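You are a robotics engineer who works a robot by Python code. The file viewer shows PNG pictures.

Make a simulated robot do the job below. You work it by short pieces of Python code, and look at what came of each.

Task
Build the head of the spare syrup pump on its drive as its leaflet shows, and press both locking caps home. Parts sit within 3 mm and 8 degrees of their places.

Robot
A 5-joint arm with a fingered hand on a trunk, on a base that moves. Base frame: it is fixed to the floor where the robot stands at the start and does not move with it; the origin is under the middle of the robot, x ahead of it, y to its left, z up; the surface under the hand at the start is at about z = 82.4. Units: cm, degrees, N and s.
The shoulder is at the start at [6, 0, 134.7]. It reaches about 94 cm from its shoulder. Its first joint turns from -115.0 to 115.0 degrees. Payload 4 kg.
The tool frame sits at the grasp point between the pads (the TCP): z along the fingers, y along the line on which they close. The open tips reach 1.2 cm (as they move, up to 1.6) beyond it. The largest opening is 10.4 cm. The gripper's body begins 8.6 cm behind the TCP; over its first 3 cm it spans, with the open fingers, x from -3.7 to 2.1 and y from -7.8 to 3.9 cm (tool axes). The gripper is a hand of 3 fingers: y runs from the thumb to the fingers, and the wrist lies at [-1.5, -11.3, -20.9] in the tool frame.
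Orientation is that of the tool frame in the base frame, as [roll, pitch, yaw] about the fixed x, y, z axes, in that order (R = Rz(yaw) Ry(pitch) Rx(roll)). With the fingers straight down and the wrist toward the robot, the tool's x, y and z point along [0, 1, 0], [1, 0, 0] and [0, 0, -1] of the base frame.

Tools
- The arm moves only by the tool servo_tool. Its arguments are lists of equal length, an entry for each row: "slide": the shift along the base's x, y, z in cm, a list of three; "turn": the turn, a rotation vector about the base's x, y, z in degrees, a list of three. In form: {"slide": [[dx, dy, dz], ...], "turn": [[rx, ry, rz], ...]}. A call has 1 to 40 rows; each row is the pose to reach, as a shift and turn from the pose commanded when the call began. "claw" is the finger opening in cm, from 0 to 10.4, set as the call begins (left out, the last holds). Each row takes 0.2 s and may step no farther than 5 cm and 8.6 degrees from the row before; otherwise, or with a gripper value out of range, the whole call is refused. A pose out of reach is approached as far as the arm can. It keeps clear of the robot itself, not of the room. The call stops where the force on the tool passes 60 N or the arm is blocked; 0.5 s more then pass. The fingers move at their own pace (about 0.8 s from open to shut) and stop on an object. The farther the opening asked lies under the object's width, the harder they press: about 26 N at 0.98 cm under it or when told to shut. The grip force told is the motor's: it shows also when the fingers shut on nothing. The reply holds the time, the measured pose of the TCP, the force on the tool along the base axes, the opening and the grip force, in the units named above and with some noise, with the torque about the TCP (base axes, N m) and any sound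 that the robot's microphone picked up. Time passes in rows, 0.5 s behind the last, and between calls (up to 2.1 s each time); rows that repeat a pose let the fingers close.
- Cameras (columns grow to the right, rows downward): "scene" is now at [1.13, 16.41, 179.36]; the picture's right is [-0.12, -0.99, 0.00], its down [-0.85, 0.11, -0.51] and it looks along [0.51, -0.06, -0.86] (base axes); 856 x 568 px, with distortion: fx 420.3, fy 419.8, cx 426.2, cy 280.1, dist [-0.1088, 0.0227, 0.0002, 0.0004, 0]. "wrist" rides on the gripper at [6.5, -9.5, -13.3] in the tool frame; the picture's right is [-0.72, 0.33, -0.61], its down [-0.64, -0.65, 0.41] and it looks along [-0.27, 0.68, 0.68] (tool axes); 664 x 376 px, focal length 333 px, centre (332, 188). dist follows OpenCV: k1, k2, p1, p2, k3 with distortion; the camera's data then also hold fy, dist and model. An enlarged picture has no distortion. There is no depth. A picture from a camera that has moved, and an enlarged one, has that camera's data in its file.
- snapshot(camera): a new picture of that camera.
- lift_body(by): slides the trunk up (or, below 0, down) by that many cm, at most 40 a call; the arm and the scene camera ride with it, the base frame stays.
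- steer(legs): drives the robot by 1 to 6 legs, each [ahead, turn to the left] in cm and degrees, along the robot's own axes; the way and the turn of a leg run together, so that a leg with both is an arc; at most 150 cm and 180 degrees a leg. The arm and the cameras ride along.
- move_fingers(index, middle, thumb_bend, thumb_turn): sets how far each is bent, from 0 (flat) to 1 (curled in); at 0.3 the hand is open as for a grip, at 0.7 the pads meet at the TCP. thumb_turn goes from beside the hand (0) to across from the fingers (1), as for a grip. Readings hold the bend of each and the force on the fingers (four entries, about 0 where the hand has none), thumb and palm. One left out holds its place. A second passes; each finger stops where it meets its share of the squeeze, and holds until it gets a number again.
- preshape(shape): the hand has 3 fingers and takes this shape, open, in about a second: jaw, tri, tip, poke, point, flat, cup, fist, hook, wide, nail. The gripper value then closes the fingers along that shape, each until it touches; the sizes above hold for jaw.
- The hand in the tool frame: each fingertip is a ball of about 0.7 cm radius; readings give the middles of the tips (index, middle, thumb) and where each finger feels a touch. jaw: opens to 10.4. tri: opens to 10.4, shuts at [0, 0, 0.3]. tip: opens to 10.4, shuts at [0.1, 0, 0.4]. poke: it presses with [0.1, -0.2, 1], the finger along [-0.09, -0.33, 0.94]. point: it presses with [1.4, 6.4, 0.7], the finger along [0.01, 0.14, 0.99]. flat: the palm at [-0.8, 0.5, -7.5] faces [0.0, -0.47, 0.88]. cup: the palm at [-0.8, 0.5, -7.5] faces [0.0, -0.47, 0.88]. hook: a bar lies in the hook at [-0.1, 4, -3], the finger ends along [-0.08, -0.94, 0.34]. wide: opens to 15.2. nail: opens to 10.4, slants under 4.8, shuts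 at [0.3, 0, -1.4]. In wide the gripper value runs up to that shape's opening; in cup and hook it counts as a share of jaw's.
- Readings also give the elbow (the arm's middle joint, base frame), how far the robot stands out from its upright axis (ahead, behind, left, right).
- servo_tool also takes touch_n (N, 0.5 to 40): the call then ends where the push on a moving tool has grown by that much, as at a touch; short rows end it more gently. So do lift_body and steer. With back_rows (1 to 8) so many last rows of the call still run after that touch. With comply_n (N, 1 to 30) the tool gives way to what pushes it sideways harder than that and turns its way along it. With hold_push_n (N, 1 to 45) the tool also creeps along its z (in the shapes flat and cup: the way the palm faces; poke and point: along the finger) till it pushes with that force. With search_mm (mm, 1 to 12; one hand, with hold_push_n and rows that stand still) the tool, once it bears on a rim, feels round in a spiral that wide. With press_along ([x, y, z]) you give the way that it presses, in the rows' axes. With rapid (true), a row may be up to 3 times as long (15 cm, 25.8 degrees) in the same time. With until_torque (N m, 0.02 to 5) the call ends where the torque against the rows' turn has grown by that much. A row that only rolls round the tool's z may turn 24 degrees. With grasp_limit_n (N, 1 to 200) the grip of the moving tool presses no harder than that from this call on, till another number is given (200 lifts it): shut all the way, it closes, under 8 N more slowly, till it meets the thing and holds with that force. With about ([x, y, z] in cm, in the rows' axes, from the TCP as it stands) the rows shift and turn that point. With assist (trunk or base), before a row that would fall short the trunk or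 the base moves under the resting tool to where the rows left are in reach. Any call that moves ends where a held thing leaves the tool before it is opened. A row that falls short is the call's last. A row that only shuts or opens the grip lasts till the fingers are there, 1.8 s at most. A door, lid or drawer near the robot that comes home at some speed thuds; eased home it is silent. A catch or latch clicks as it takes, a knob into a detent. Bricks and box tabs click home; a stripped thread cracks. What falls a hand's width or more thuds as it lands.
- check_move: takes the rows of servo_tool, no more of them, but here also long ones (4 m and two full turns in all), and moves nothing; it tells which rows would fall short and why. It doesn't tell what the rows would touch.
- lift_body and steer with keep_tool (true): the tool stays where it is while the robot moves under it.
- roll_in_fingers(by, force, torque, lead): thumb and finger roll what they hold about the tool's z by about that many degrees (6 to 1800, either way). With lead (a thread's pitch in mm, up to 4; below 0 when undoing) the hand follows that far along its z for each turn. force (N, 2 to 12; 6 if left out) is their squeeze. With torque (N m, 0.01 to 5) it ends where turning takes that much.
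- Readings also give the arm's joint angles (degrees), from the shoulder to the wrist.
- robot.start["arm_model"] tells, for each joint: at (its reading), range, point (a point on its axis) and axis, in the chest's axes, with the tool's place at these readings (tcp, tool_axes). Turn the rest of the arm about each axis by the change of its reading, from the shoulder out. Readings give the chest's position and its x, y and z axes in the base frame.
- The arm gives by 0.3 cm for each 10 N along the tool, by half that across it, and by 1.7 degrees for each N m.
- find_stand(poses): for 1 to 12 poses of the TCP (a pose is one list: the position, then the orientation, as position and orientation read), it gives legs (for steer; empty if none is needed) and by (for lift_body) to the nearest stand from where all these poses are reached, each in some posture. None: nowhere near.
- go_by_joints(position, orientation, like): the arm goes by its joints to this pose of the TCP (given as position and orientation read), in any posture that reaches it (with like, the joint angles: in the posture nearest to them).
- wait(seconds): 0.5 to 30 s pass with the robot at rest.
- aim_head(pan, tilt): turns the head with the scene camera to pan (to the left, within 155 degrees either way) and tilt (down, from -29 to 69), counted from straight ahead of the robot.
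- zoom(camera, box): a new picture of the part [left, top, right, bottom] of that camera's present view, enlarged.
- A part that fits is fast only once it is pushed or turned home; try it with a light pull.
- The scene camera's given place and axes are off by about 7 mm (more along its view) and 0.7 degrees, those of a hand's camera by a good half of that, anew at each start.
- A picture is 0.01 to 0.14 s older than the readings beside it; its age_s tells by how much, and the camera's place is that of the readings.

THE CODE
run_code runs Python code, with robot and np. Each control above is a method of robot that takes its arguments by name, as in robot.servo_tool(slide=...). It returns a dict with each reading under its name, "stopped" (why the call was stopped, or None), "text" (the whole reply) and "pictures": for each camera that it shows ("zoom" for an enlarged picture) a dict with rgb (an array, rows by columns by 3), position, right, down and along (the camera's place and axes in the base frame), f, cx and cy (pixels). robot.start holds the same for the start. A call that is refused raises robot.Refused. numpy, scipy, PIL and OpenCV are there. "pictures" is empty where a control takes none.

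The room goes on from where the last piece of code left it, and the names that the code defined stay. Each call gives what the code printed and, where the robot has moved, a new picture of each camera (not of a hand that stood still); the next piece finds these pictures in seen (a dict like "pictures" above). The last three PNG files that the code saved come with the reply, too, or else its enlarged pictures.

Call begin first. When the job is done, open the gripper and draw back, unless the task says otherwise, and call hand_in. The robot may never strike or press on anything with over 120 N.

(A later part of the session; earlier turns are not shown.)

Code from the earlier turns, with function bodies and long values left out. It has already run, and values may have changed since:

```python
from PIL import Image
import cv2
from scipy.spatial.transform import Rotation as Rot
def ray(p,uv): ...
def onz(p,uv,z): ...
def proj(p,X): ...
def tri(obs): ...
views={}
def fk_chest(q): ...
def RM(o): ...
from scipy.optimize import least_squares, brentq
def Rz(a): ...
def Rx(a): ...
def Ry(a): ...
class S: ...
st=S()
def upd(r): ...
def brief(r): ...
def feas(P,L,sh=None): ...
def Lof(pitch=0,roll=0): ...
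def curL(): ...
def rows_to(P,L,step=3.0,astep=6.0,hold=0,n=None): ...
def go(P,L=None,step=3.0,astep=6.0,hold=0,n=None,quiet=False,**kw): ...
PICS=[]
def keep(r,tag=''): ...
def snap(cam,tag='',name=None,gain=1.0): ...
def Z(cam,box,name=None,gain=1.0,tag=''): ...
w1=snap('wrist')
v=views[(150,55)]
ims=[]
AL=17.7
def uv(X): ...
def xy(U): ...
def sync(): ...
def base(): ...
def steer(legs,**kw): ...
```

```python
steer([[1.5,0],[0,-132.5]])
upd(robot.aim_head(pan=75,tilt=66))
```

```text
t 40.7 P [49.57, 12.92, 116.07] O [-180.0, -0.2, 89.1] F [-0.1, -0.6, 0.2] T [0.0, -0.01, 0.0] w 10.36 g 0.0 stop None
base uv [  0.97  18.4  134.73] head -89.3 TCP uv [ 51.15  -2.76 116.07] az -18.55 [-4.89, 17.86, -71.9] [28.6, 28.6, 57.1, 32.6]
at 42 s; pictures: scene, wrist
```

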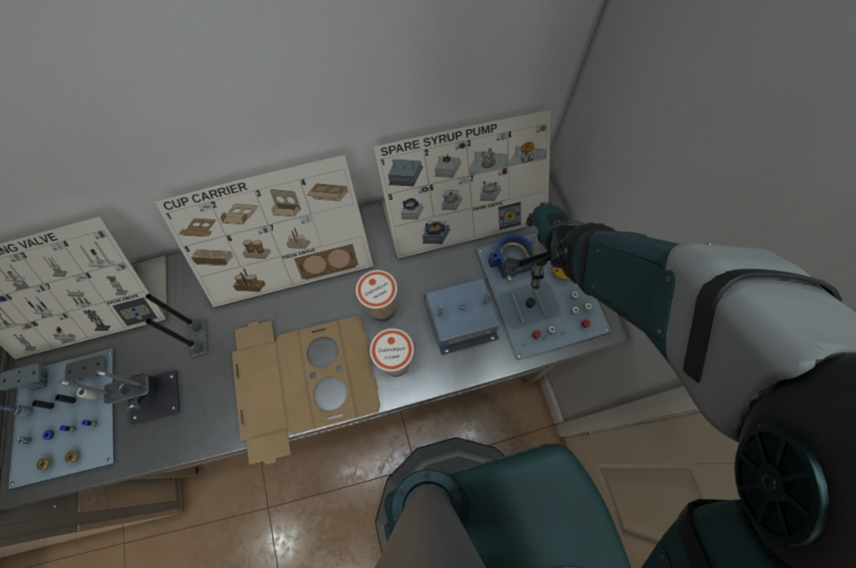

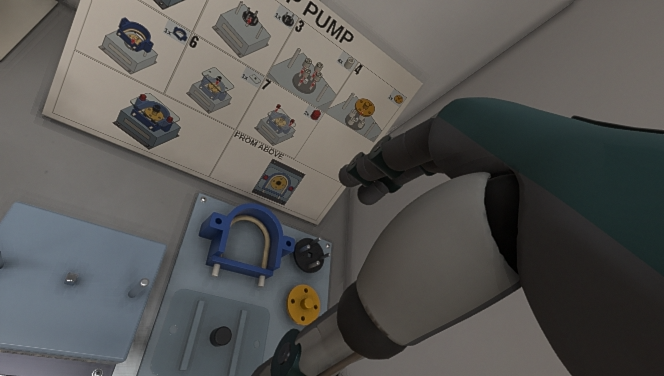

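```python
def gou(U,L=None,**kw):
    kw.setdefault('quiet',True)
    r=go(xy(U),L,**kw)
    print('uv',uv(st.P),'az %.1f'%(curL()[1]-AL),'F',uv(r['contact_force']),'w',r['gripper_width'],'g',r['grasp_force'],'stop',r['stopped'],'t',r['time'])
    return r
def wait(s=0.5):
    return upd(robot.wait(seconds=s))
def ZP(cam,X,half=40,name=None,gain=1.3,tag='',ref=None):
    """zoom about a point X (base frame)"""
    p=ref or snap(cam)
    c=proj(p,X); H,W=p['rgb'].shape[:2]
    hw=half; hh=half*H/W
    x0=np.clip(c[0]-hw,0,W-2*hw); y0=np.clip(c[1]-hh,0,H-2*hh)
    return Z(cam,[x0,y0,x0+2*hw,y0+2*hh],name,gain,tag)
wait()
wA=snap('wrist','A')
gou([40,-19,104],Lof(0,0),hold=2)
wait()
sB=snap('scene','B')
zs1=Z('scene',[470,220,620,320],'a.png',1.5)
zs2=Z('scene',[480,275,630,375],'b.png',1.5)
zs3=Z('scene',[410,270,520,360],'c.png',1.5)
wB=snap('wrist','B')
```

```text
uv [ 40.23 -18.94 104.21] az -40.5 F [ 0.39 -0.75 -0.5 ] w 10.36 g 0.0 stop None t 44.5
at 45 s; pictures: scene, wrist, a.png, b.png, c.png
```

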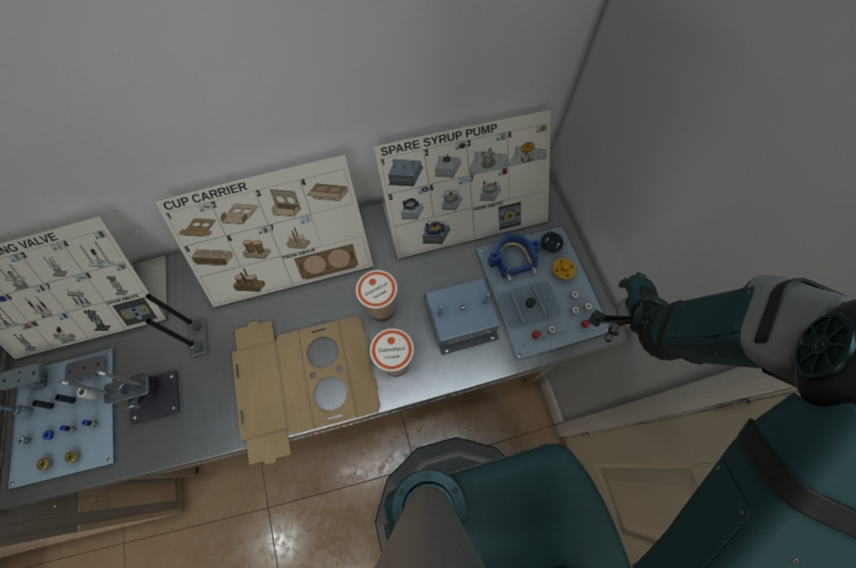

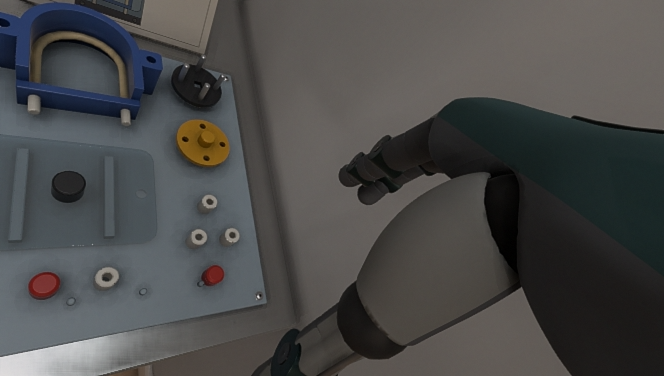

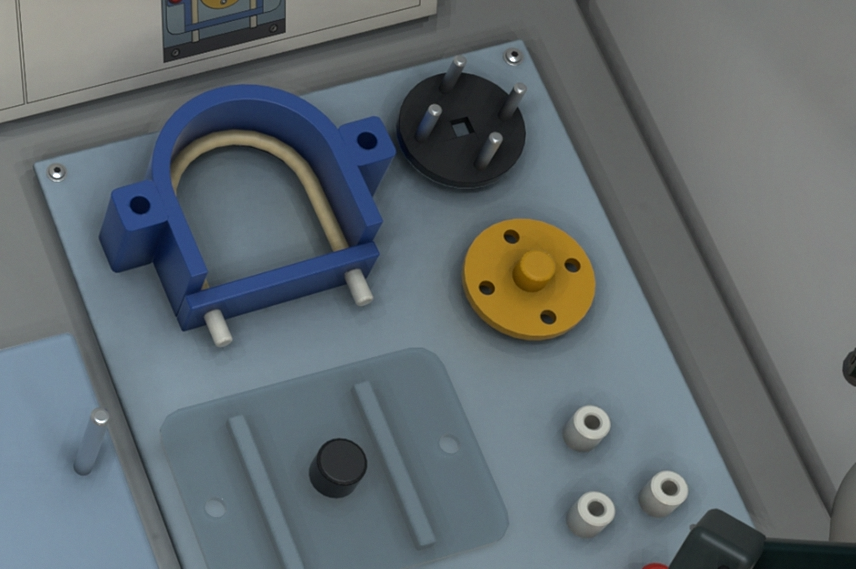

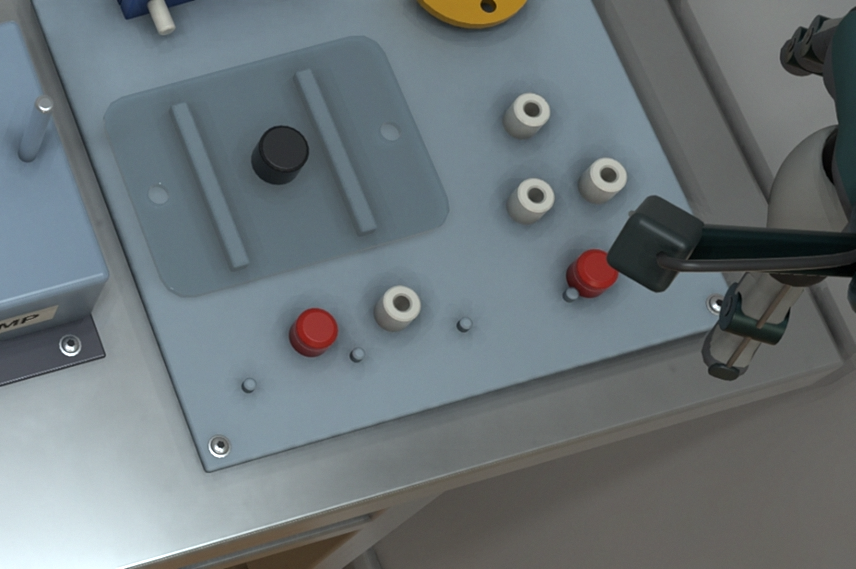

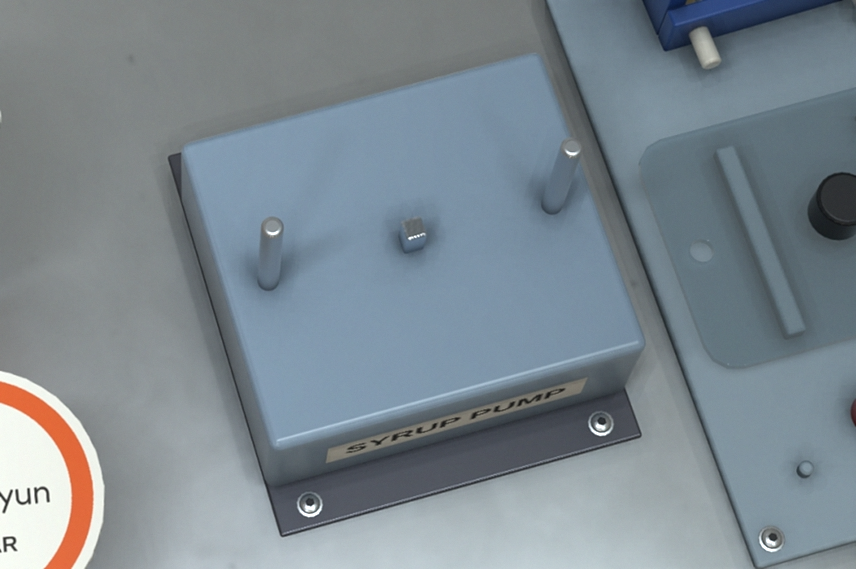

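```python
np.set_printoptions(precision=3,suppress=True,linewidth=160)
for i in range(5):
    r=robot.snapshot(camera='wrist'); p=r['pictures']['wrist']
    if i==0: print(r.keys(), r['text'])
    r=wait()
    print(p['position'],p['along'],r['position'],r['orientation'],r['joint angles'],r['chest position'], st.R.T@(p['position']-st.P))
```

```text
dict_keys(['stopped', 'text', 'taken', 'pictures']) taken
[ 37.93   3.65 117.54] [ 0.527 -0.513 -0.678] [44.16, -5.9, 103.99] [-179.9, 0.1, 67.5] [-48.8, 40.8, 0.0, 122.2, 0.0, -20.0, -0.3] [-4.55, 17.89, 134.62] [  6.415  -9.434 -13.545]
[ 37.93   3.65 117.54] [ 0.527 -0.512 -0.678] [44.16, -5.9, 103.98] [-179.9, 0.1, 67.5] [-48.8, 40.8, 0.0, 122.2, 0.0, -20.0, -0.3] [-4.55, 17.89, 134.62] [  6.415  -9.434 -13.555]
[ 37.93   3.65 117.54] [ 0.527 -0.512 -0.678] [44.16, -5.9, 103.98] [-179.9, 0.1, 67.5] [-48.8, 40.8, 0.0, 122.2, 0.0, -20.0, -0.3] [-4.55, 17.89, 134.62] [  6.415  -9.434 -13.555]
[ 37.93   3.65 117.54] [ 0.527 -0.512 -0.678] [44.16, -5.9, 103.99] [-179.9, 0.1, 67.5] [-48.8, 40.8, 0.0, 122.2, 0.0, -20.0, -0.3] [-4.55, 17.89, 134.62] [  6.415  -9.434 -13.545]
[ 37.93   3.65 117.54] [ 0.527 -0.512 -0.678] [44.16, -5.9, 103.98] [-179.9, 0.1, 67.5] [-48.8, 40.8, 0.0, 122.2, 0.0, -20.0, -0.3] [-4.55, 17.89, 134.62] [  6.415  -9.434 -13.555]
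at 48 s; pictures: scene, wrist
```

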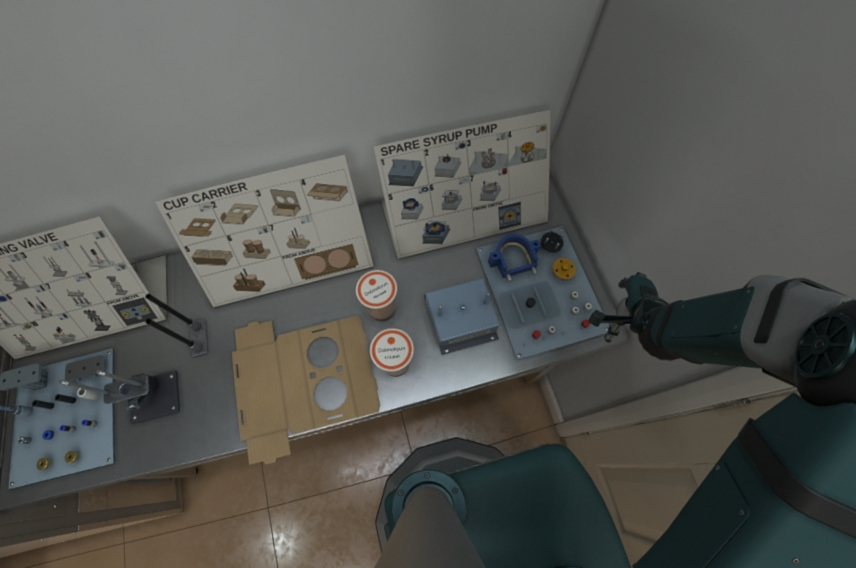

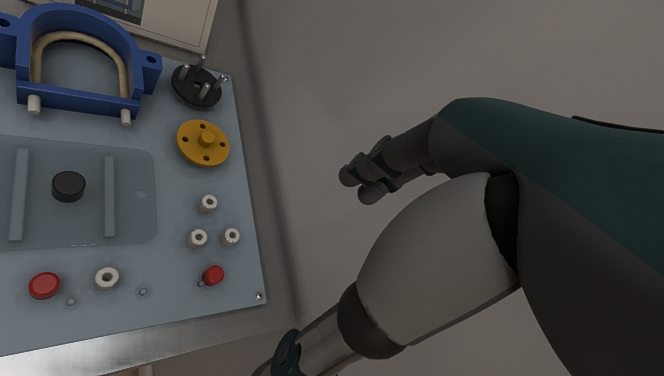

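```python
CAL=[wA,wB]
poses=[([46,-14,104],0,0),([50,-12,106],20,0),([48,-10,108],-12,0),([48,-8,108],10,-30),([47,-8,108],5,30),([52,-2,104],0,0),([52,0,108],25,-20),([46,4,106],0,20),([44,2,103],0,0),([55,-14,102],0,0),([42,-6,112],15,10),([50,-8,102],-5,-15)]
ims=[]
for U,pi,ro in poses:
    gou(U,Lof(pi,ro),hold=2); wait(0.5)
    p=snap('wrist','cal'); CAL.append(p); ims.append(p['rgb'][:,:440])
    print('    cam in tool',st.R.T@(p['position']-st.P))
Image.fromarray(np.vstack([np.hstack(ims[i:i+4]) for i in (0,4,8)])).save('a.png')
```

```text
uv [ 46.038 -13.916 104.26 ] az -32.1 F [-0.762  0.243 -0.1  ] w 10.36 g 0.0 stop None t 48.8
    cam in tool [  6.241  -9.536 -13.21 ]
uv [ 49.95  -11.889 106.14 ] az -28.1 F [ 0.831 -0.685  0.6  ] w 10.36 g 0.0 stop None t 50.6
    cam in tool [  6.348  -9.378 -13.324]
uv [ 47.945  -9.916 108.13 ] az -27.2 F [ 0.732 -0.338  0.   ] w 10.36 g 0.1 stop None t 52.8
    cam in tool [  6.436  -9.291 -13.297]
uv [ 48.104  -8.036 108.24 ] az -23.0 F [-0.126 -0.065  0.   ] w 10.36 g 0.2 stop None t 55.3
    cam in tool [  6.45   -9.615 -13.299]
uv [ 47.028  -7.986 108.26 ] az -27.6 F [-0.278 -0.541  0.2  ] w 10.36 g 0.0 stop None t 58.4
    cam in tool [  6.434  -9.457 -13.202]
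uv [ 52.087  -1.969 104.21 ] az -17.5 F [ 1.078 -0.239  0.3  ] w 10.36 g 0.1 stop None t 60.8
    cam in tool [  6.399  -9.338 -13.208]
uv [ 52.02    0.025 108.15 ] az -14.0 F [ 0.861 -0.59  -0.2  ] w 10.36 g 0.0 stop None t 63.2
    cam in tool [  6.513  -9.446 -13.339]
uv [ 46.19    4.384 106.12 ] az -13.5 F [-0.568 -0.134  0.2  ] w 10.36 g 0.1 stop None t 65.8
    cam in tool [  6.343  -9.344 -13.302]
uv [ 43.878   2.141 102.98 ] az -15.4 F [ 0.138 -0.884 -0.1  ] w 10.36 g 0.1 stop None t 67.6
    cam in tool [  6.407  -9.315 -13.371]
uv [ 55.058 -13.908 102.28 ] az -27.5 F [-0.343 -0.416  0.1  ] w 10.36 g 0.0 stop None t 70.1
    cam in tool [  6.42   -9.317 -13.096]
uv [ 41.998  -5.888 112.09 ] az -26.9 F [ 0.918 -0.083 -0.4  ] w 10.36 g 0.0 stop None t 72.5
    cam in tool [  6.359  -9.404 -13.2  ]
uv [ 49.763  -7.935 102.02 ] az -23.4 F [ 0.831 -0.685 -0.1  ] w 10.36 g 0.0 stop None t 74.9
    cam in tool [  6.462  -9.423 -13.369]
at 75 s; pictures: scene, wrist, a.png
```

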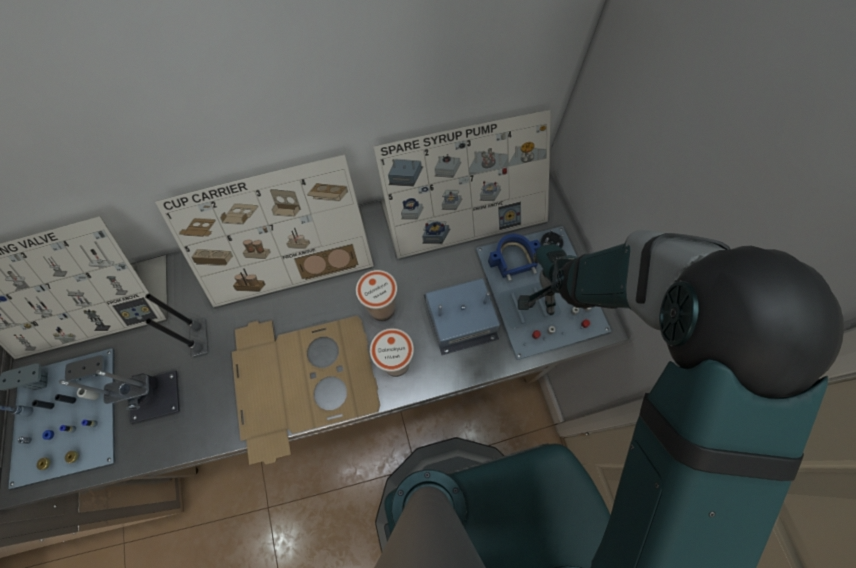

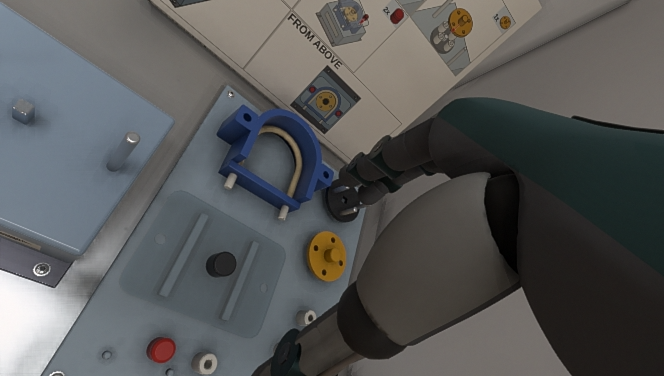

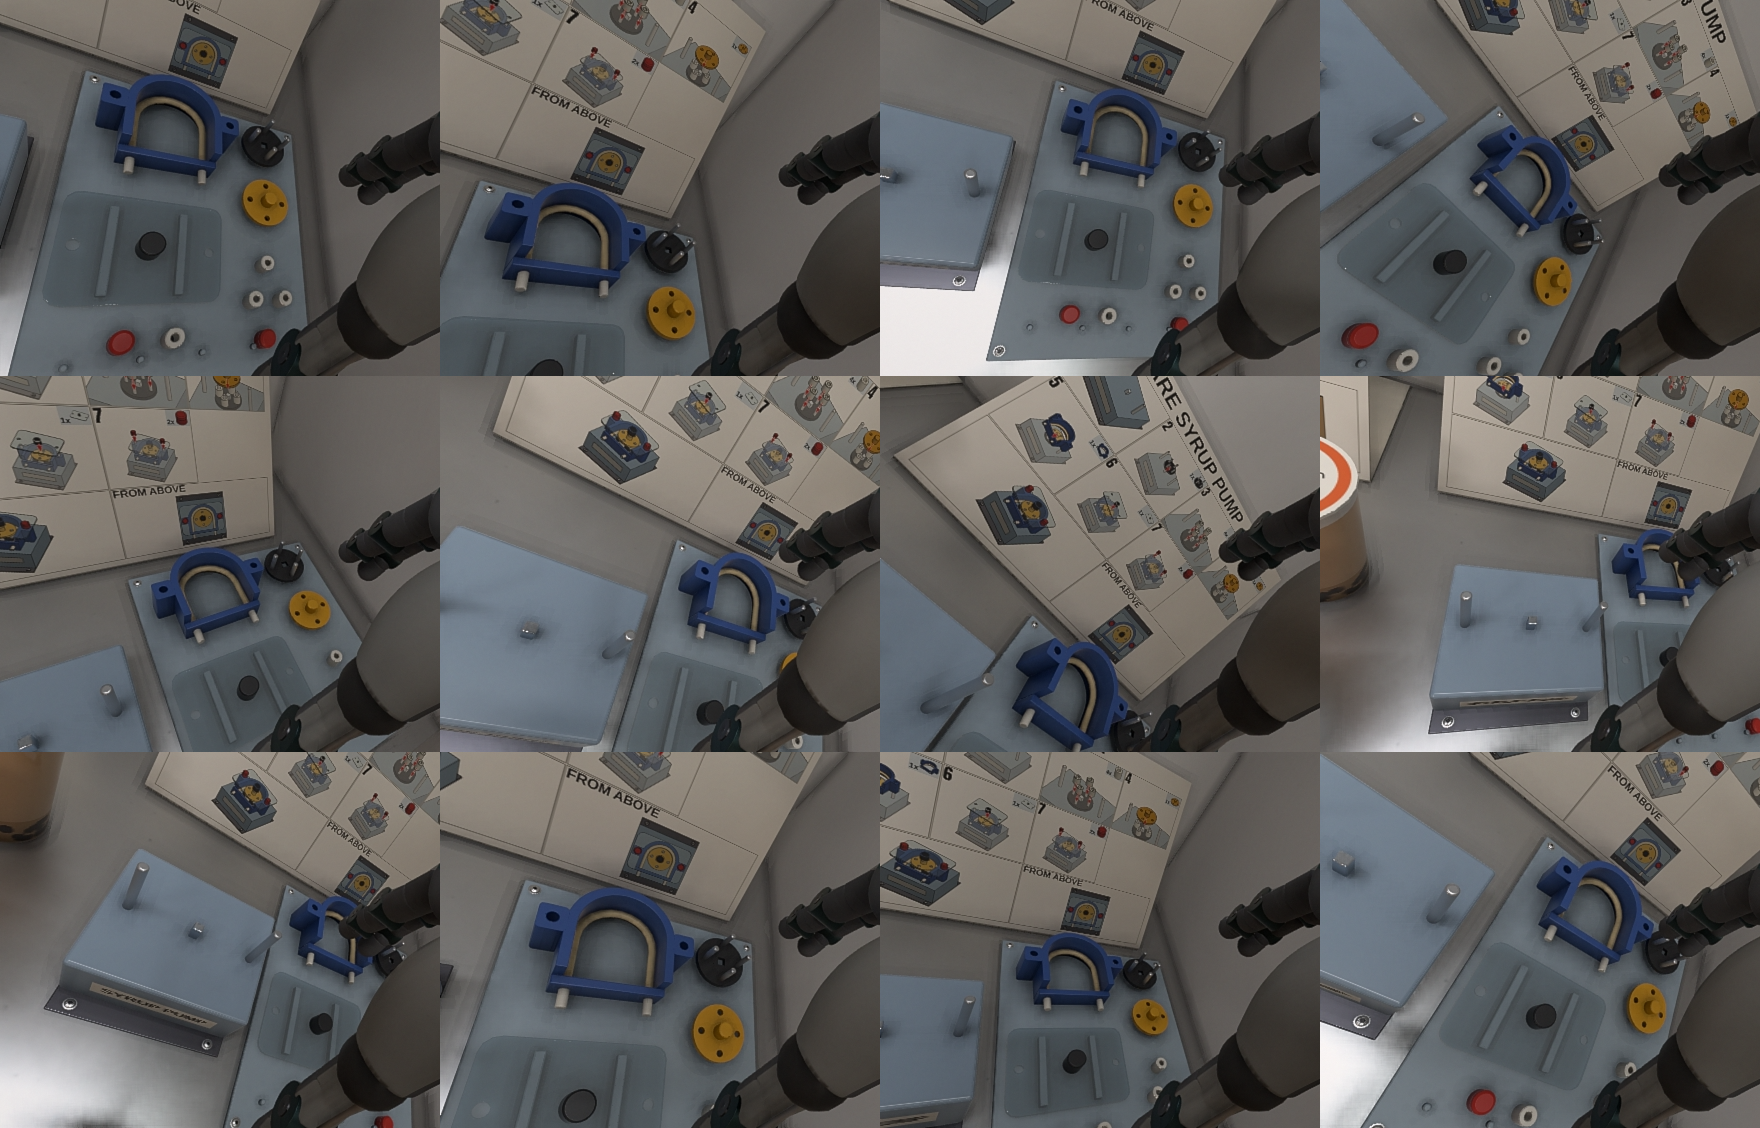

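```python
sift=cv2.SIFT_create(contrastThreshold=0.015,enable_precise_upscale=True) if 'enable_precise_upscale' in (cv2.SIFT_create.__doc__ or '') else cv2.SIFT_create(contrastThreshold=0.015)
print(cv2.__version__, 'enable_precise_upscale' in (cv2.SIFT_create.__doc__ or ''))
mask=np.full((376,664),255,np.uint8)
cv2.fillPoly(mask,[np.array([(240,376),(275,325),(335,285),(365,215),(330,185),(345,150),(430,105),(455,90),(664,110),(664,376)])],0)
def feats(p,m=None):
    g=cv2.cvtColor(p['rgb'],cv2.COLOR_RGB2GRAY)
    k,d=sift.detectAndCompute(g,m)
    return np.array([q.pt for q in k]),d
FE=[feats(p,mask) for p in CAL]
def camR(p): 
    M=np.c_[p['right'],p['down'],p['along']]; u,s,vt=np.linalg.svd(M); return u@vt
def nrm(p,uv_,off=0.0): 
    return np.c_[(uv_[:,0]+off-p['cx'])/p['f'],(uv_[:,1]+off-p['cy'])/p['f'],np.ones(len(uv_))]
bf=cv2.BFMatcher()
PAIRS=[]
for i in range(len(CAL)):
    for j in range(i+1,len(CAL)):
        m=[a for a,b in bf.knnMatch(FE[i][1],FE[j][1],k=2) if a.distance<0.75*b.distance]
        if len(m)<5: continue
        PAIRS.append((i,j,FE[i][0][[a.queryIdx for a in m]],FE[j][0][[a.trainIdx for a in m]]))
def epi(x,pairs,dp=None):
    dR=Rot.from_rotvec(np.radians(x[3:6])).as_matrix(); out=[]
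    Rs=[camR(p) for p in CAL]
    for i,j,a,b in pairs:
        Ci=CAL[i]['position']+Rs[i]@x[:3];Cj=CAL[j]['position']+Rs[j]@x[:3]
        Ri=Rs[i]@dR;Rj=Rs[j]@dR
        if dp is not None:
            Ci=Ci+dp[i,:3];Cj=Cj+dp[j,:3]
            Ri=Rot.from_rotvec(np.radians(dp[i,3:])).as_matrix()@Ri;Rj=Rot.from_rotvec(np.radians(dp[j,3:])).as_matrix()@Rj
        da=nrm(CAL[i],a,0.5)@Ri.T; db=nrm(CAL[j],b,0.5)@Rj.T; t=Cj-Ci
        n1=np.cross(t,da); n2=np.cross(db,t)
        e=(n1*db).sum(1)/np.sqrt(((n1@Rj)[:,:2]**2).sum(1)+((n2@Ri)[:,:2]**2).sum(1))
        out.append(e*333)
    return out
x=np.zeros(6)
e=epi(x,PAIRS); print(sum(len(q) for q in e),np.median(np.abs(np.concatenate(e))))
P2=PAIRS
for th in (6,3,1.5):
    e=epi(x,PAIRS); P2=[(i,j,a[np.abs(q)<th],b[np.abs(q)<th]) for (i,j,a,b),q in zip(PAIRS,e)]
    res=least_squares(lambda x:np.concatenate(epi(x,P2)),x,loss='soft_l1',f_scale=0.3); x=res.x
    print(th,len(res.fun),x,np.median(np.abs(res.fun)), np.sqrt(np.diag(np.linalg.inv(res.jac.T@res.jac)))*0.3)
N=len(CAL)
r2=least_squares(lambda y:np.r_[np.concatenate(epi(y[:6],P2,y[6:].reshape(N,6)))/0.3,y[6:]/0.08],np.r_[x,np.zeros(6*N)],loss='soft_l1')
print(r2.x[:6],np.median(np.abs(r2.fun[:-6*N]))*0.3); print(r2.x[6:].reshape(N,6))
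```

```text
4.12.0 True
7357 1.3337410883958438
6 5841 [ 0.193  0.141  1.131  0.231 -0.59   0.209] 0.47130683412496926 [0.01  0.009 0.007 0.011 0.012 0.009]
3 5648 [ 0.214  0.161  1.157  0.257 -0.624  0.201] 0.45472001286829633 [0.01  0.01  0.007 0.011 0.012 0.009]
1.5 5198 [ 0.206  0.161  1.136  0.258 -0.604  0.24 ] 0.4116012331845897 [0.01  0.009 0.007 0.011 0.011 0.008]
[ 0.033  0.069  1.04   0.059 -0.423  0.028] 0.1501940122479061
[[ 0.04   0.093 -0.007  0.059  0.011 -0.045]
 [-0.073  0.06  -0.094 -0.077 -0.101  0.027]
 [ 0.075 -0.111  0.05   0.119 -0.022  0.049]
 [-0.018  0.007 -0.03   0.027 -0.022 -0.038]
 [-0.021 -0.007  0.076 -0.079  0.139  0.034]
 [ 0.029  0.038 -0.059  0.055  0.041  0.066]
 [ 0.041 -0.001  0.044 -0.066  0.132  0.021]
 [ 0.003 -0.034  0.065  0.017  0.073  0.015]
 [ 0.034 -0.04   0.011 -0.036 -0.103 -0.051]
 [-0.025 -0.042 -0.069  0.097 -0.035  0.028]
 [-0.031  0.047 -0.049 -0.007  0.033 -0.161]
 [-0.053 -0.037  0.135 -0.01   0.096 -0.015]
 [-0.009 -0.014  0.011 -0.034 -0.121  0.059]
 [ 0.009  0.039 -0.045 -0.005 -0.05  -0.047]]
at 75 s; pictures: none, as the robot has not moved
```

```python
def epi2(x,pairs,dp,Cs,Rs):
    dR=Rot.from_rotvec(np.radians(x[3:6])).as_matrix(); out=[]
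    RR=[Rot.from_rotvec(np.radians(dp[i,3:])).as_matrix()@Rs[i]@dR for i in range(len(Rs))]
    CC=[Cs[i]+Rs[i]@x[:3]+dp[i,:3] for i in range(len(Rs))]
    def nn(a):
        n=np.c_[(a[:,0]+.5-332-x[8])/(333+x[6]),(a[:,1]+.5-188-x[9])/(333+x[6])]
        n=n*(1+x[7]*0.01*(n**2).sum(1,keepdims=True)); return np.c_[n,np.ones(len(n))]
    for i,j,a,b in pairs:
        da=nn(a)@RR[i].T; db=nn(b)@RR[j].T; t=CC[j]-CC[i]
        n1=np.cross(t,da); n2=np.cross(db,t)
        out.append(333*(n1*db).sum(1)/np.sqrt(((n1@RR[j])[:,:2]**2).sum(1)+((n2@RR[i])[:,:2]**2).sum(1)))
    return np.concatenate(out)
Cs=[p['position'] for p in CAL];Rs=[camR(p) for p in CAL]
MT=np.mean([p['R'].T@(p['position']-p['P']) for p in CAL],0); MR=Rot.from_matrix([p['R'].T@camR(p) for p in CAL]).mean().as_matrix()
print(MT,MR.T); print([np.degrees(Rot.from_matrix(MR.T@p['R'].T@camR(p)).magnitude()).round(2) for p in CAL])
Cs2=[p['P']+p['R']@MT for p in CAL];Rs2=[p['R']@MR for p in CAL]
Cs3=[(a+b)/2 for a,b in zip(Cs,Cs2)];Rs3=[Rot.from_matrix([a,b]).mean().as_matrix() for a,b in zip(Rs,Rs2)]
for nm,C_,R_ in (('cam',Cs,Rs),('tcp',Cs2,Rs2),('avg',Cs3,Rs3)):
  for free in (0,1):
    w=np.array([1,1,1,1.])*(0.05 if free else 100)
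    r2=least_squares(lambda y:np.r_[epi2(y[:10],P2,y[10:].reshape(N,6),C_,R_)/0.4,y[10:]/0.07,y[6:10]*w],np.r_[x,np.zeros(4+6*N)],loss='soft_l1')
    d=r2.x[10:].reshape(N,6)
    print(nm,free,r2.x[:10],np.median(np.abs(r2.fun[:-6*N-4]))*0.4,d.std(0)); print('    sd',np.sqrt(np.diag(np.linalg.inv(r2.jac.T@r2.jac)))[:10])
print(CAL[3]['f'],CAL[3]['cx'],CAL[3]['cy'])
z=Z('wrist',[320,140,440,220],'a.png',2.0)
print(z['f'],z['cx'],z['cy'],z['rgb'].shape)
print(proj(z,np.array(st.r['fingertips'])[:2]@st.R.T+st.P))
```

```text
[  6.392  -9.414 -13.282] [[-0.719  0.327 -0.614]
 [-0.641 -0.653  0.404]
 [-0.268  0.684  0.679]]
[np.float64(0.14), np.float64(0.17), np.float64(0.2), np.float64(0.1), np.float64(0.08), np.float64(0.15), np.float64(0.1), np.float64(0.05), np.float64(0.24), np.float64(0.12), np.float64(0.05), np.float64(0.19), np.float64(0.16), np.float64(0.13)]
cam 0 [ 0.037  0.082  1.056  0.069 -0.424  0.038  0.001  0.001 -0.     0.   ] 0.1500570650477718 [0.034 0.043 0.052 0.05  0.064 0.053]
    sd [0.093 0.083 0.121 0.092 0.09  0.119 0.01  0.01  0.01  0.01 ]
cam 1 [ 0.054  0.043  0.87   0.066 -0.565 -0.027  3.92  -0.427  0.32   0.006] 0.15004619577409645 [0.037 0.049 0.053 0.057 0.071 0.09 ]
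    sd [0.095 0.087 0.137 0.098 0.11  0.135 0.75  0.12  0.346 0.295]
tcp 0 [ 0.117 -0.011  0.958  0.048 -0.422  0.12   0.001  0.001 -0.    -0.   ] 0.15106270168125369 [0.057 0.071 0.045 0.088 0.079 0.08 ]
    sd [0.096 0.098 0.12  0.095 0.085 0.134 0.01  0.01  0.01  0.01 ]
tcp 1 [ 0.114 -0.031  0.767  0.023 -0.496 -0.029  3.909 -0.461  0.243 -0.106] 0.14977298151556037 [0.057 0.079 0.054 0.094 0.127 0.116]
    sd [0.098 0.101 0.137 0.101 0.103 0.143 0.822 0.13  0.346 0.299]
avg 0 [ 0.072  0.036  0.998  0.058 -0.422  0.082  0.001  0.001 -0.     0.   ] 0.15079483721605524 [0.027 0.047 0.026 0.062 0.06  0.053]
    sd [0.091 0.086 0.114 0.087 0.079 0.118 0.01  0.01  0.01  0.01 ]
avg 1 [ 0.076  0.006  0.832  0.061 -0.526 -0.022  3.608 -0.406  0.255 -0.04 ] 0.1491282081999552 [0.026 0.056 0.035 0.068 0.085 0.091]
    sd [0.092 0.091 0.132 0.096 0.101 0.131 0.789 0.125 0.343 0.295]
332.9 332.0 188.0
1564.5 106.4 225.6 (376, 664, 3)
[[163.394 174.483]
 [249.96  252.36 ]]
at 75 s; pictures: a.png
```

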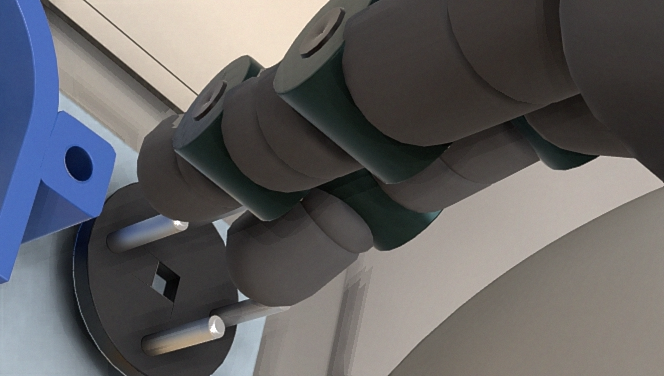

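```python
XW=np.array([0.02,0.03,0.95,0.06,-0.47,0.05]); XS=np.zeros(6)
def cc(p):
    q=dict(p)
    if p['cam']=='wrist':
        C=(p['position']+p['P']+p['R']@MT)/2; R=Rot.from_matrix([camR(p),p['R']@MR]).mean().as_matrix(); x=XW
    else:
        C=p['position'];R=camR(p);x=XS
    C=C+R@x[:3]; R=R@Rot.from_rotvec(np.radians(x[3:])).as_matrix()
    # express in table (uv) frame
    C=uv(C); R=Rz(-AL)@R
    q.update(position=C,right=R[:,0],down=R[:,1],along=R[:,2],cx=p['cx']-.5,cy=p['cy']-.5)
    return q
def T3(name,obs):
    X,e=tri([(cc(p),q) for p,q in obs]); print(name,X,np.array(e)); return X
B=CAL[1];c0=CAL[2];c2=CAL[4];c11=CAL[13];c8=CAL[10];c7=CAL[9];c5=CAL[7];c9=CAL[11];c4=CAL[6];c3=CAL[5]
G={}
G['sBL']=T3('screwBL',[(c0,(94,79)),(c2,(181,89)),(c11,(230,94)),(c9,(94,137)),(c4,(137,207))])
G['knob']=T3('knob',[(B,(69,182)),(c0,(152,242)),(c2,(218,238)),(c11,(223,263)),(c4,(248,310))])
G['yk']=T3('yknob',[(B,(207,138)),(c0,(272,203)),(c2,(319,205)),(c11,(334,256)),(c9,(285,283)),(c4,(314,229))])
G['capA']=T3('capA',[(B,(43,286)),(c0,(121,344)),(c2,(190,314)),(c11,(161,350))])
G['capB']=T3('capB',[(B,(215,274)),(c0,(268,339)),(c2,(302,324))])
G['r1']=T3('r1',[(B,(107,277)),(c0,(175,338)),(c2,(229,316)),(c11,(207,364))])
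G['r2']=T3('r2',[(B,(209,202)),(c0,(268,263)),(c2,(310,261)),(c4,(337,280))])
G['r3']=T3('r3',[(B,(199,237)),(c0,(257,299)),(c2,(297,292))])
G['r4']=T3('r4',[(B,(233,235)),(c0,(287,298)),(c2,(322,293))])
G['hL']=T3('hL',[(B,(5,22)),(c0,(115,94)),(c11,(247,117)),(c9,(112,164))])
G['hR']=T3('hR',[(B,(152,59)),(c0,(229,125)),(c11,(327,174)),(c9,(244,194))])
G['pR']=T3('postR',[(c2,(91,175)),(c11,(132,137)),(c8,(276,183)),(c7,(284,229)),(c5,(189,260)),(c4,(107,313))])
G['pL']=T3('postL',[(c8,(143,116)),(c7,(145,220)),(w1,(161,212))])
G['sh']=T3('shaft',[(c8,(199,177)),(c7,(213,245)),(c11,(24,106)),(c5,(91,253)),(w1,(198,270))])
G['sFL']=T3('drive screw FL',[(c8,(69,251)),(c7,(128,345)),(w1,(62,310))])
G['sFR']=T3('drive screw FR',[(c8,(207,292)),(c7,(255,337)),(c2,(79,280)),(c11,(42,269))])
so=[(zs1,(57,171),'sBL'),(zs1,(340,460),'knob'),(zs1,(537,267),'yk'),(zs2,(316,328),'capA'),(zs2,(401,302),'r1'),(zs2,(531,109),'r2'),(zs2,(536,194),'r3'),(zs2,(608,174),'r4'),(zs1,(139,204),'hL'),(zs1,(367,140),'hR'),(zs3,(571,147),'pR'),(zs3,(272,225),'pL'),(zs3,(415,227),'sh'),(zs3,(310,503),'sFL'),(zs3,(601,423),'sFR')]
def f(x):
    global XS; XS=x
    return np.r_[np.concatenate([(proj(cc(p),G[k])-q)/2 for p,q,k in so]),x[:3]/np.array([.5,.5,1.5]),x[3:]/0.5]
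res=least_squares(f,np.zeros(6)); XS=res.x; print(XS,(res.fun[:-6]*2).round(1))
```

```text
screwBL [69.754 -2.607 82.591] [0.03 0.09 0.06 0.06 0.09]
knob [51.928 -9.677 85.278] [0.08 0.05 0.07 0.12 0.07]
yknob [ 58.138 -21.431  85.567] [0.11 0.33 0.17 0.13 0.15 0.17]
capA [44.066 -8.705 83.668] [0.03 0.08 0.1  0.04]
capB [ 43.663 -21.677  83.61 ] [0.05 0.14 0.09]
r1 [ 44.167 -12.57   84.293] [0.05 0.04 0.06 0.04]
r2 [ 51.1   -21.448  84.467] [0.07 0.04 0.09 0.05]
r3 [ 47.292 -20.077  84.525] [0.02 0.02 0.04]
r4 [ 47.463 -23.694  84.313] [0.02 0.05 0.04]
hL [65.248 -4.64  86.992] [0.19 0.08 0.04 0.08]
hR [ 65.584 -15.557  87.292] [0.12 0.16 0.07 0.04]
postR [53.581  1.839 93.595] [0.02 0.04 0.07 0.09 0.07 0.07]
postL [53.648 12.878 93.088] [0.03 0.14 0.12]
shaft [53.32   7.268 89.727] [0.12 0.08 0.09 0.07 0.23]
drive screw FL [46.181 12.94  82.364] [0.09 0.03 0.12]
drive screw FR [46.409  1.415 82.509] [0.02 0.1  0.14 0.06]
[-0.341 -0.    -1.795 -0.369  0.005  0.258] [-2.9  1.6 -1.4 -0.5  1.9  3.8 -2.1  2.2 -0.1  0.3  0.7 -0.6  0.7 -0.8  2.  -2.  -0.3 -0.9 -0.2 -0.1  0.3  0.6 -2.5 -0.9  2.5  0.8  1.5 -1.3 -0.5 -1.9]
at 75 s; pictures: none, as the robot has not moved
```

```python
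gou([48,-8,104],Lof(0,0))
def claw(w,n=4,**kw):
    r=upd(robot.servo_tool(slide=[[0,0,0]]*n,turn=[[0,0,0]]*n,claw=w,**kw)); return r
ims=[];FT=[]
for sh in ('jaw','tri','tip','nail'):
    upd(robot.preshape(shape=sh))
    for w in (5.5,1.7,0.0):
        r=claw(w,5)
        print(sh,w,r['gripper_width'],r['grasp_force'],r['bend'],r['fingertips'])
        z=Z('wrist',[220,160,440,340]); z['ft']=np.array(r['fingertips']); FT.append(z)
        im=np.clip(z['rgb']*1.8,0,255).astype(np.uint8).copy(); q=cc(z)
        for t in z['ft']:
            X=uv(st.P+st.R@t); c=proj(q,X); rad=0.7*q['f']/((X-q['position'])@q['along'])
            cv2.circle(im,tuple(int(v) for v in c),int(rad),(255,255,0),1)
        ims.append(im)
print(ims[0].shape)
Image.fromarray(np.vstack([np.hstack(ims[i:i+3]) for i in (0,3,6,9)])).save('a.png')
```

```text
uv [ 48.227  -7.749 103.87 ] az -24.7 F [-0.282 -0.225  0.   ] w 10.36 g 0.0 stop None t 76.4
jaw 5.5 5.37 0.1 [0.49, 0.49, 0.5, 1.0] [[0.56, 3.47, 0.37], [-1.13, 3.34, 0.46], [0.04, -3.54, 0.32]]
jaw 1.7 1.59 0.0 [0.63, 0.63, 0.64, 1.0] [[0.57, 1.6, 0.37], [-1.16, 1.48, 0.37], [0.04, -1.7, 0.29]]
jaw 0.0 0.0 26.1 [0.7, 0.72, 0.73, 1.0] [[0.67, 0.24, 0.39], [-0.94, 0.09, 0.28], [0.08, -0.25, 0.04]]
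tri 5.5 5.42 0.1 [0.49, 0.49, 0.49, 1.0] [[0.9, 3.44, 0.38], [-0.85, 3.41, 0.46], [-0.05, -3.49, 0.32]]
tri 1.7 1.54 0.0 [0.63, 0.63, 0.64, 1.0] [[0.81, 1.58, 0.42], [-0.79, 1.47, 0.49], [-0.09, -1.54, 0.35]]
tri 0.0 0.01 25.3 [0.72, 0.74, 0.75, 1.0] [[0.98, -0.17, 0.21], [-0.96, -0.54, -0.06], [0.08, 0.63, -0.19]]
tip 5.5 5.29 0.2 [0.49, 0.93, 0.5, 1.0] [[0.01, 3.5, 0.4], [-0.94, -0.43, -4.74], [0.0, -3.45, 0.32]]
tip 1.7 1.6 0.0 [0.63, 0.93, 0.64, 1.0] [[0.01, 1.49, 0.41], [-0.94, -0.43, -4.74], [0.04, -1.7, 0.28]]
tip 0.0 0.0 25.6 [0.71, 0.98, 0.7, 1.0] [[0.2, 0.14, 0.4], [-0.92, -0.39, -5.5], [-0.28, -0.6, 0.2]]
nail 5.5 5.49 0.0 [0.54, 0.93, 0.38, 1.0] [[-0.04, 3.42, -0.75], [-0.84, -0.39, -4.74], [0.0, -3.49, -1.03]]
nail 1.7 1.68 0.1 [0.73, 0.93, 0.5, 1.0] [[0.35, 1.57, -1.43], [-0.84, -0.39, -4.74], [0.24, -1.64, -1.54]]
nail 0.0 0.0 26.1 [0.77, 0.97, 0.51, 1.0] [[0.5, 0.23, -1.41], [-0.93, -0.41, -5.32], [0.2, -0.69, -1.44]]
(376, 664, 3)
at 105 s; pictures: scene, wrist, a.png
```

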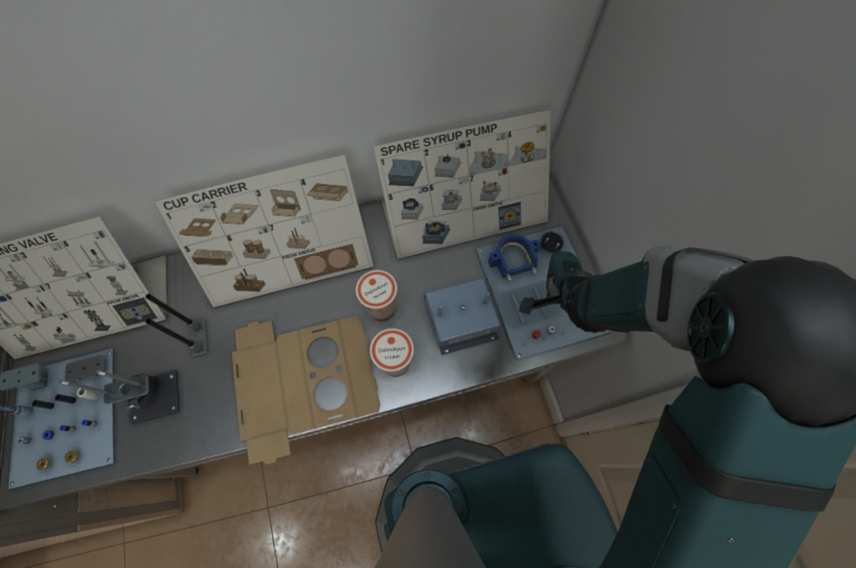

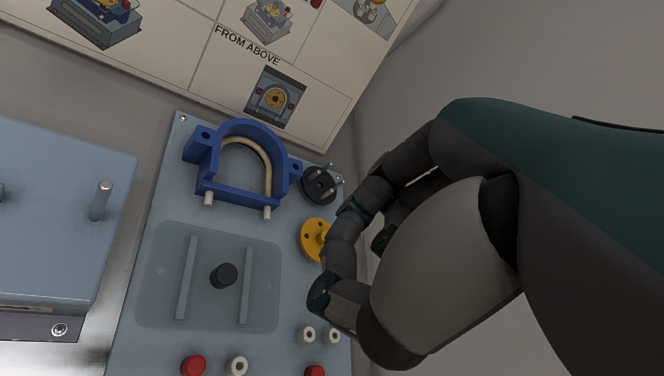

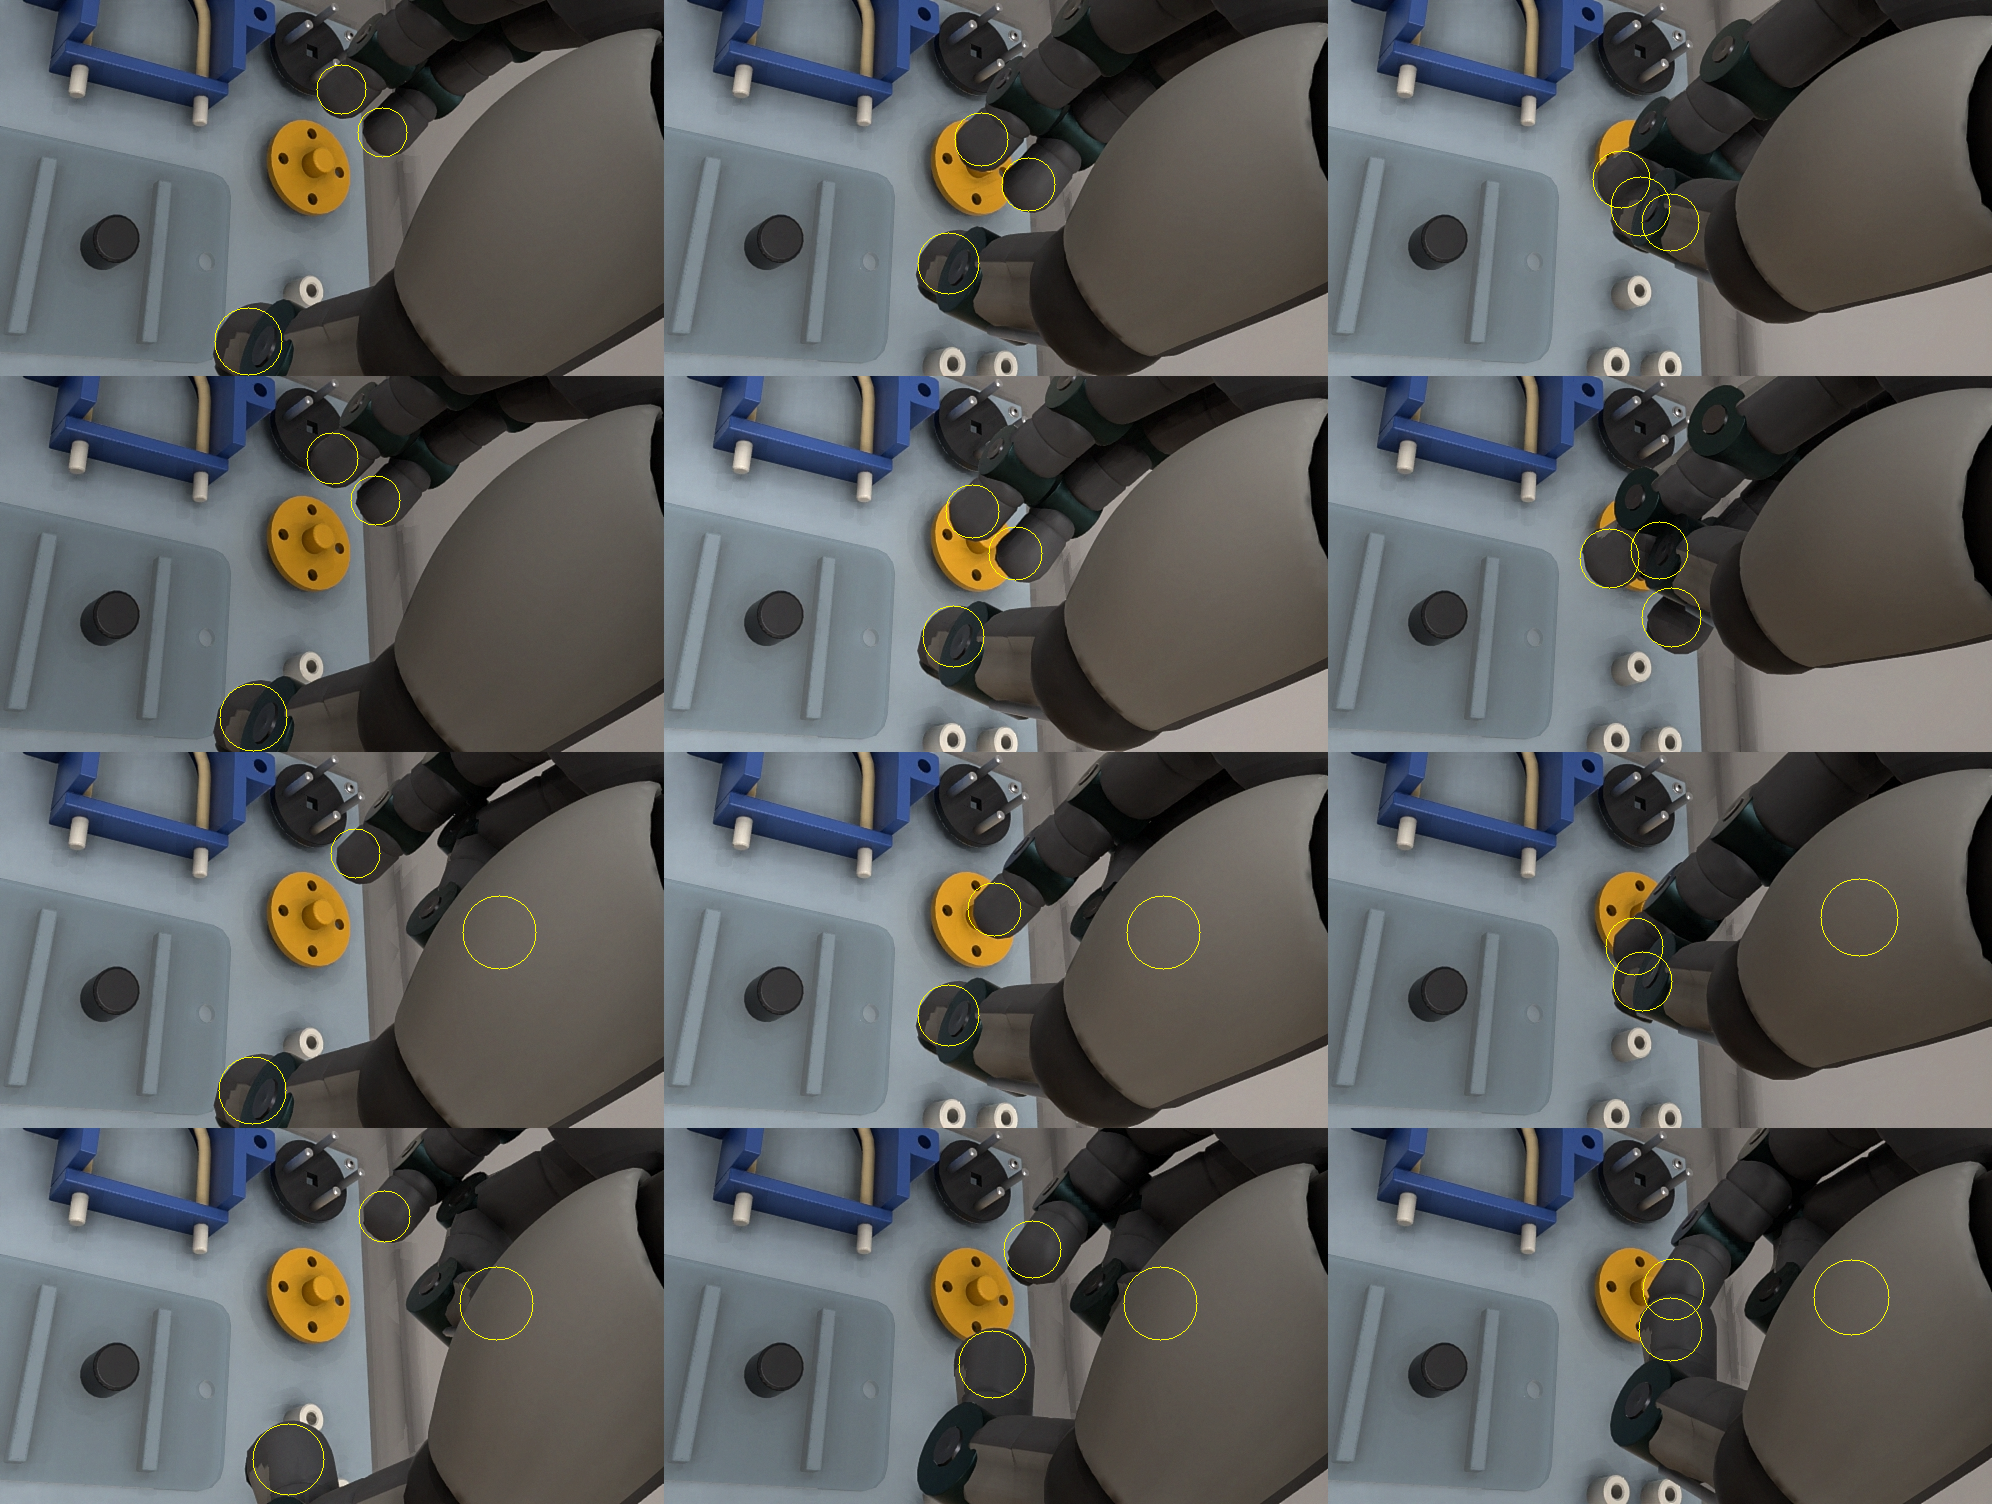

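```python
q=cc(sB)
print('wall line',onz(q,[(563,203),(592,262),(628,333)],82.1))
print('front edge',onz(q,[(300,432),(450,391),(622,342)],82.1))
print('tray corners',onz(q,[(476,249),(562,227),(516,358)],82.4))
T3('leaf TR',[(sB,(550,110)),(wA,(423,84)),(CAL[3],(326,27))])
T3('leaf BR',[(sB,(549,222)),(wA,(316,224)),(CAL[3],(231,219))])
T3('leaf BL',[(sB,(398,257)),(wA,(43,117)),(c5,(54,58))])
T3('cup far',[(sB,(377,289)),(w1,(104,40))])
upd(robot.preshape(shape='tri')); claw(7.5)
SV={k:[] for k in ('rotor','yel','shaft','hous')}
ims=[]
for U,pi,ro in [([57,-21,94],0,0),([62,-22,95],-12,0),([55,-17,95],12,15)]:
    gou(U,Lof(pi,ro),hold=2); wait()
    ref=snap('wrist')
    a=ZP('wrist',xy([66,-21,83.5]),80,ref=ref); SV['rotor'].append(a)
    b=ZP('wrist',xy([58.1,-21.4,84]),100,ref=ref); SV['yel'].append(b)
    ims.append(np.hstack([ref['rgb'],a['rgb'],b['rgb']]))
Image.fromarray(np.clip(np.vstack(ims)*1.6,0,255).astype(np.uint8)).save('a.png')
```

```text
wall line [[ 78.179 -30.078  82.1  ]
 [ 59.007 -30.585  82.1  ]
 [ 38.601 -31.693  82.1  ]]
front edge [[ 35.913  49.787  82.1  ]
 [ 36.584  14.69   82.1  ]
 [ 36.895 -29.234  82.1  ]]
tray corners [[ 70.124  -1.818  82.4  ]
 [ 70.796 -26.628  82.4  ]
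 [ 39.981  -2.469  82.4  ]]
leaf TR [ 87.888 -22.365 109.066] [0.14 0.21 0.22]
leaf BR [ 73.342 -23.243  82.577] [0.48 0.42 0.07]
leaf BL [72.582 18.628 82.412] [0.33 0.27 0.12]
cup far [59.397 25.384 96.599] [0.01 0.01]
uv [ 56.634 -20.877  94.07 ] az -32.2 F [ 0.484 -0.784 -0.8  ] w 7.48 g 0.0 stop None t 109.3
uv [ 61.84  -21.898  94.98 ] az -30.6 F [-0.012  0.949 -0.1  ] w 7.48 g 0.1 stop None t 111.2
uv [ 54.959 -16.784  94.99 ] az -30.6 F [-0.091 -0.286 -0.2  ] w 7.48 g 0.0 stop None t 113.2
at 114 s; pictures: scene, wrist, a.png
```

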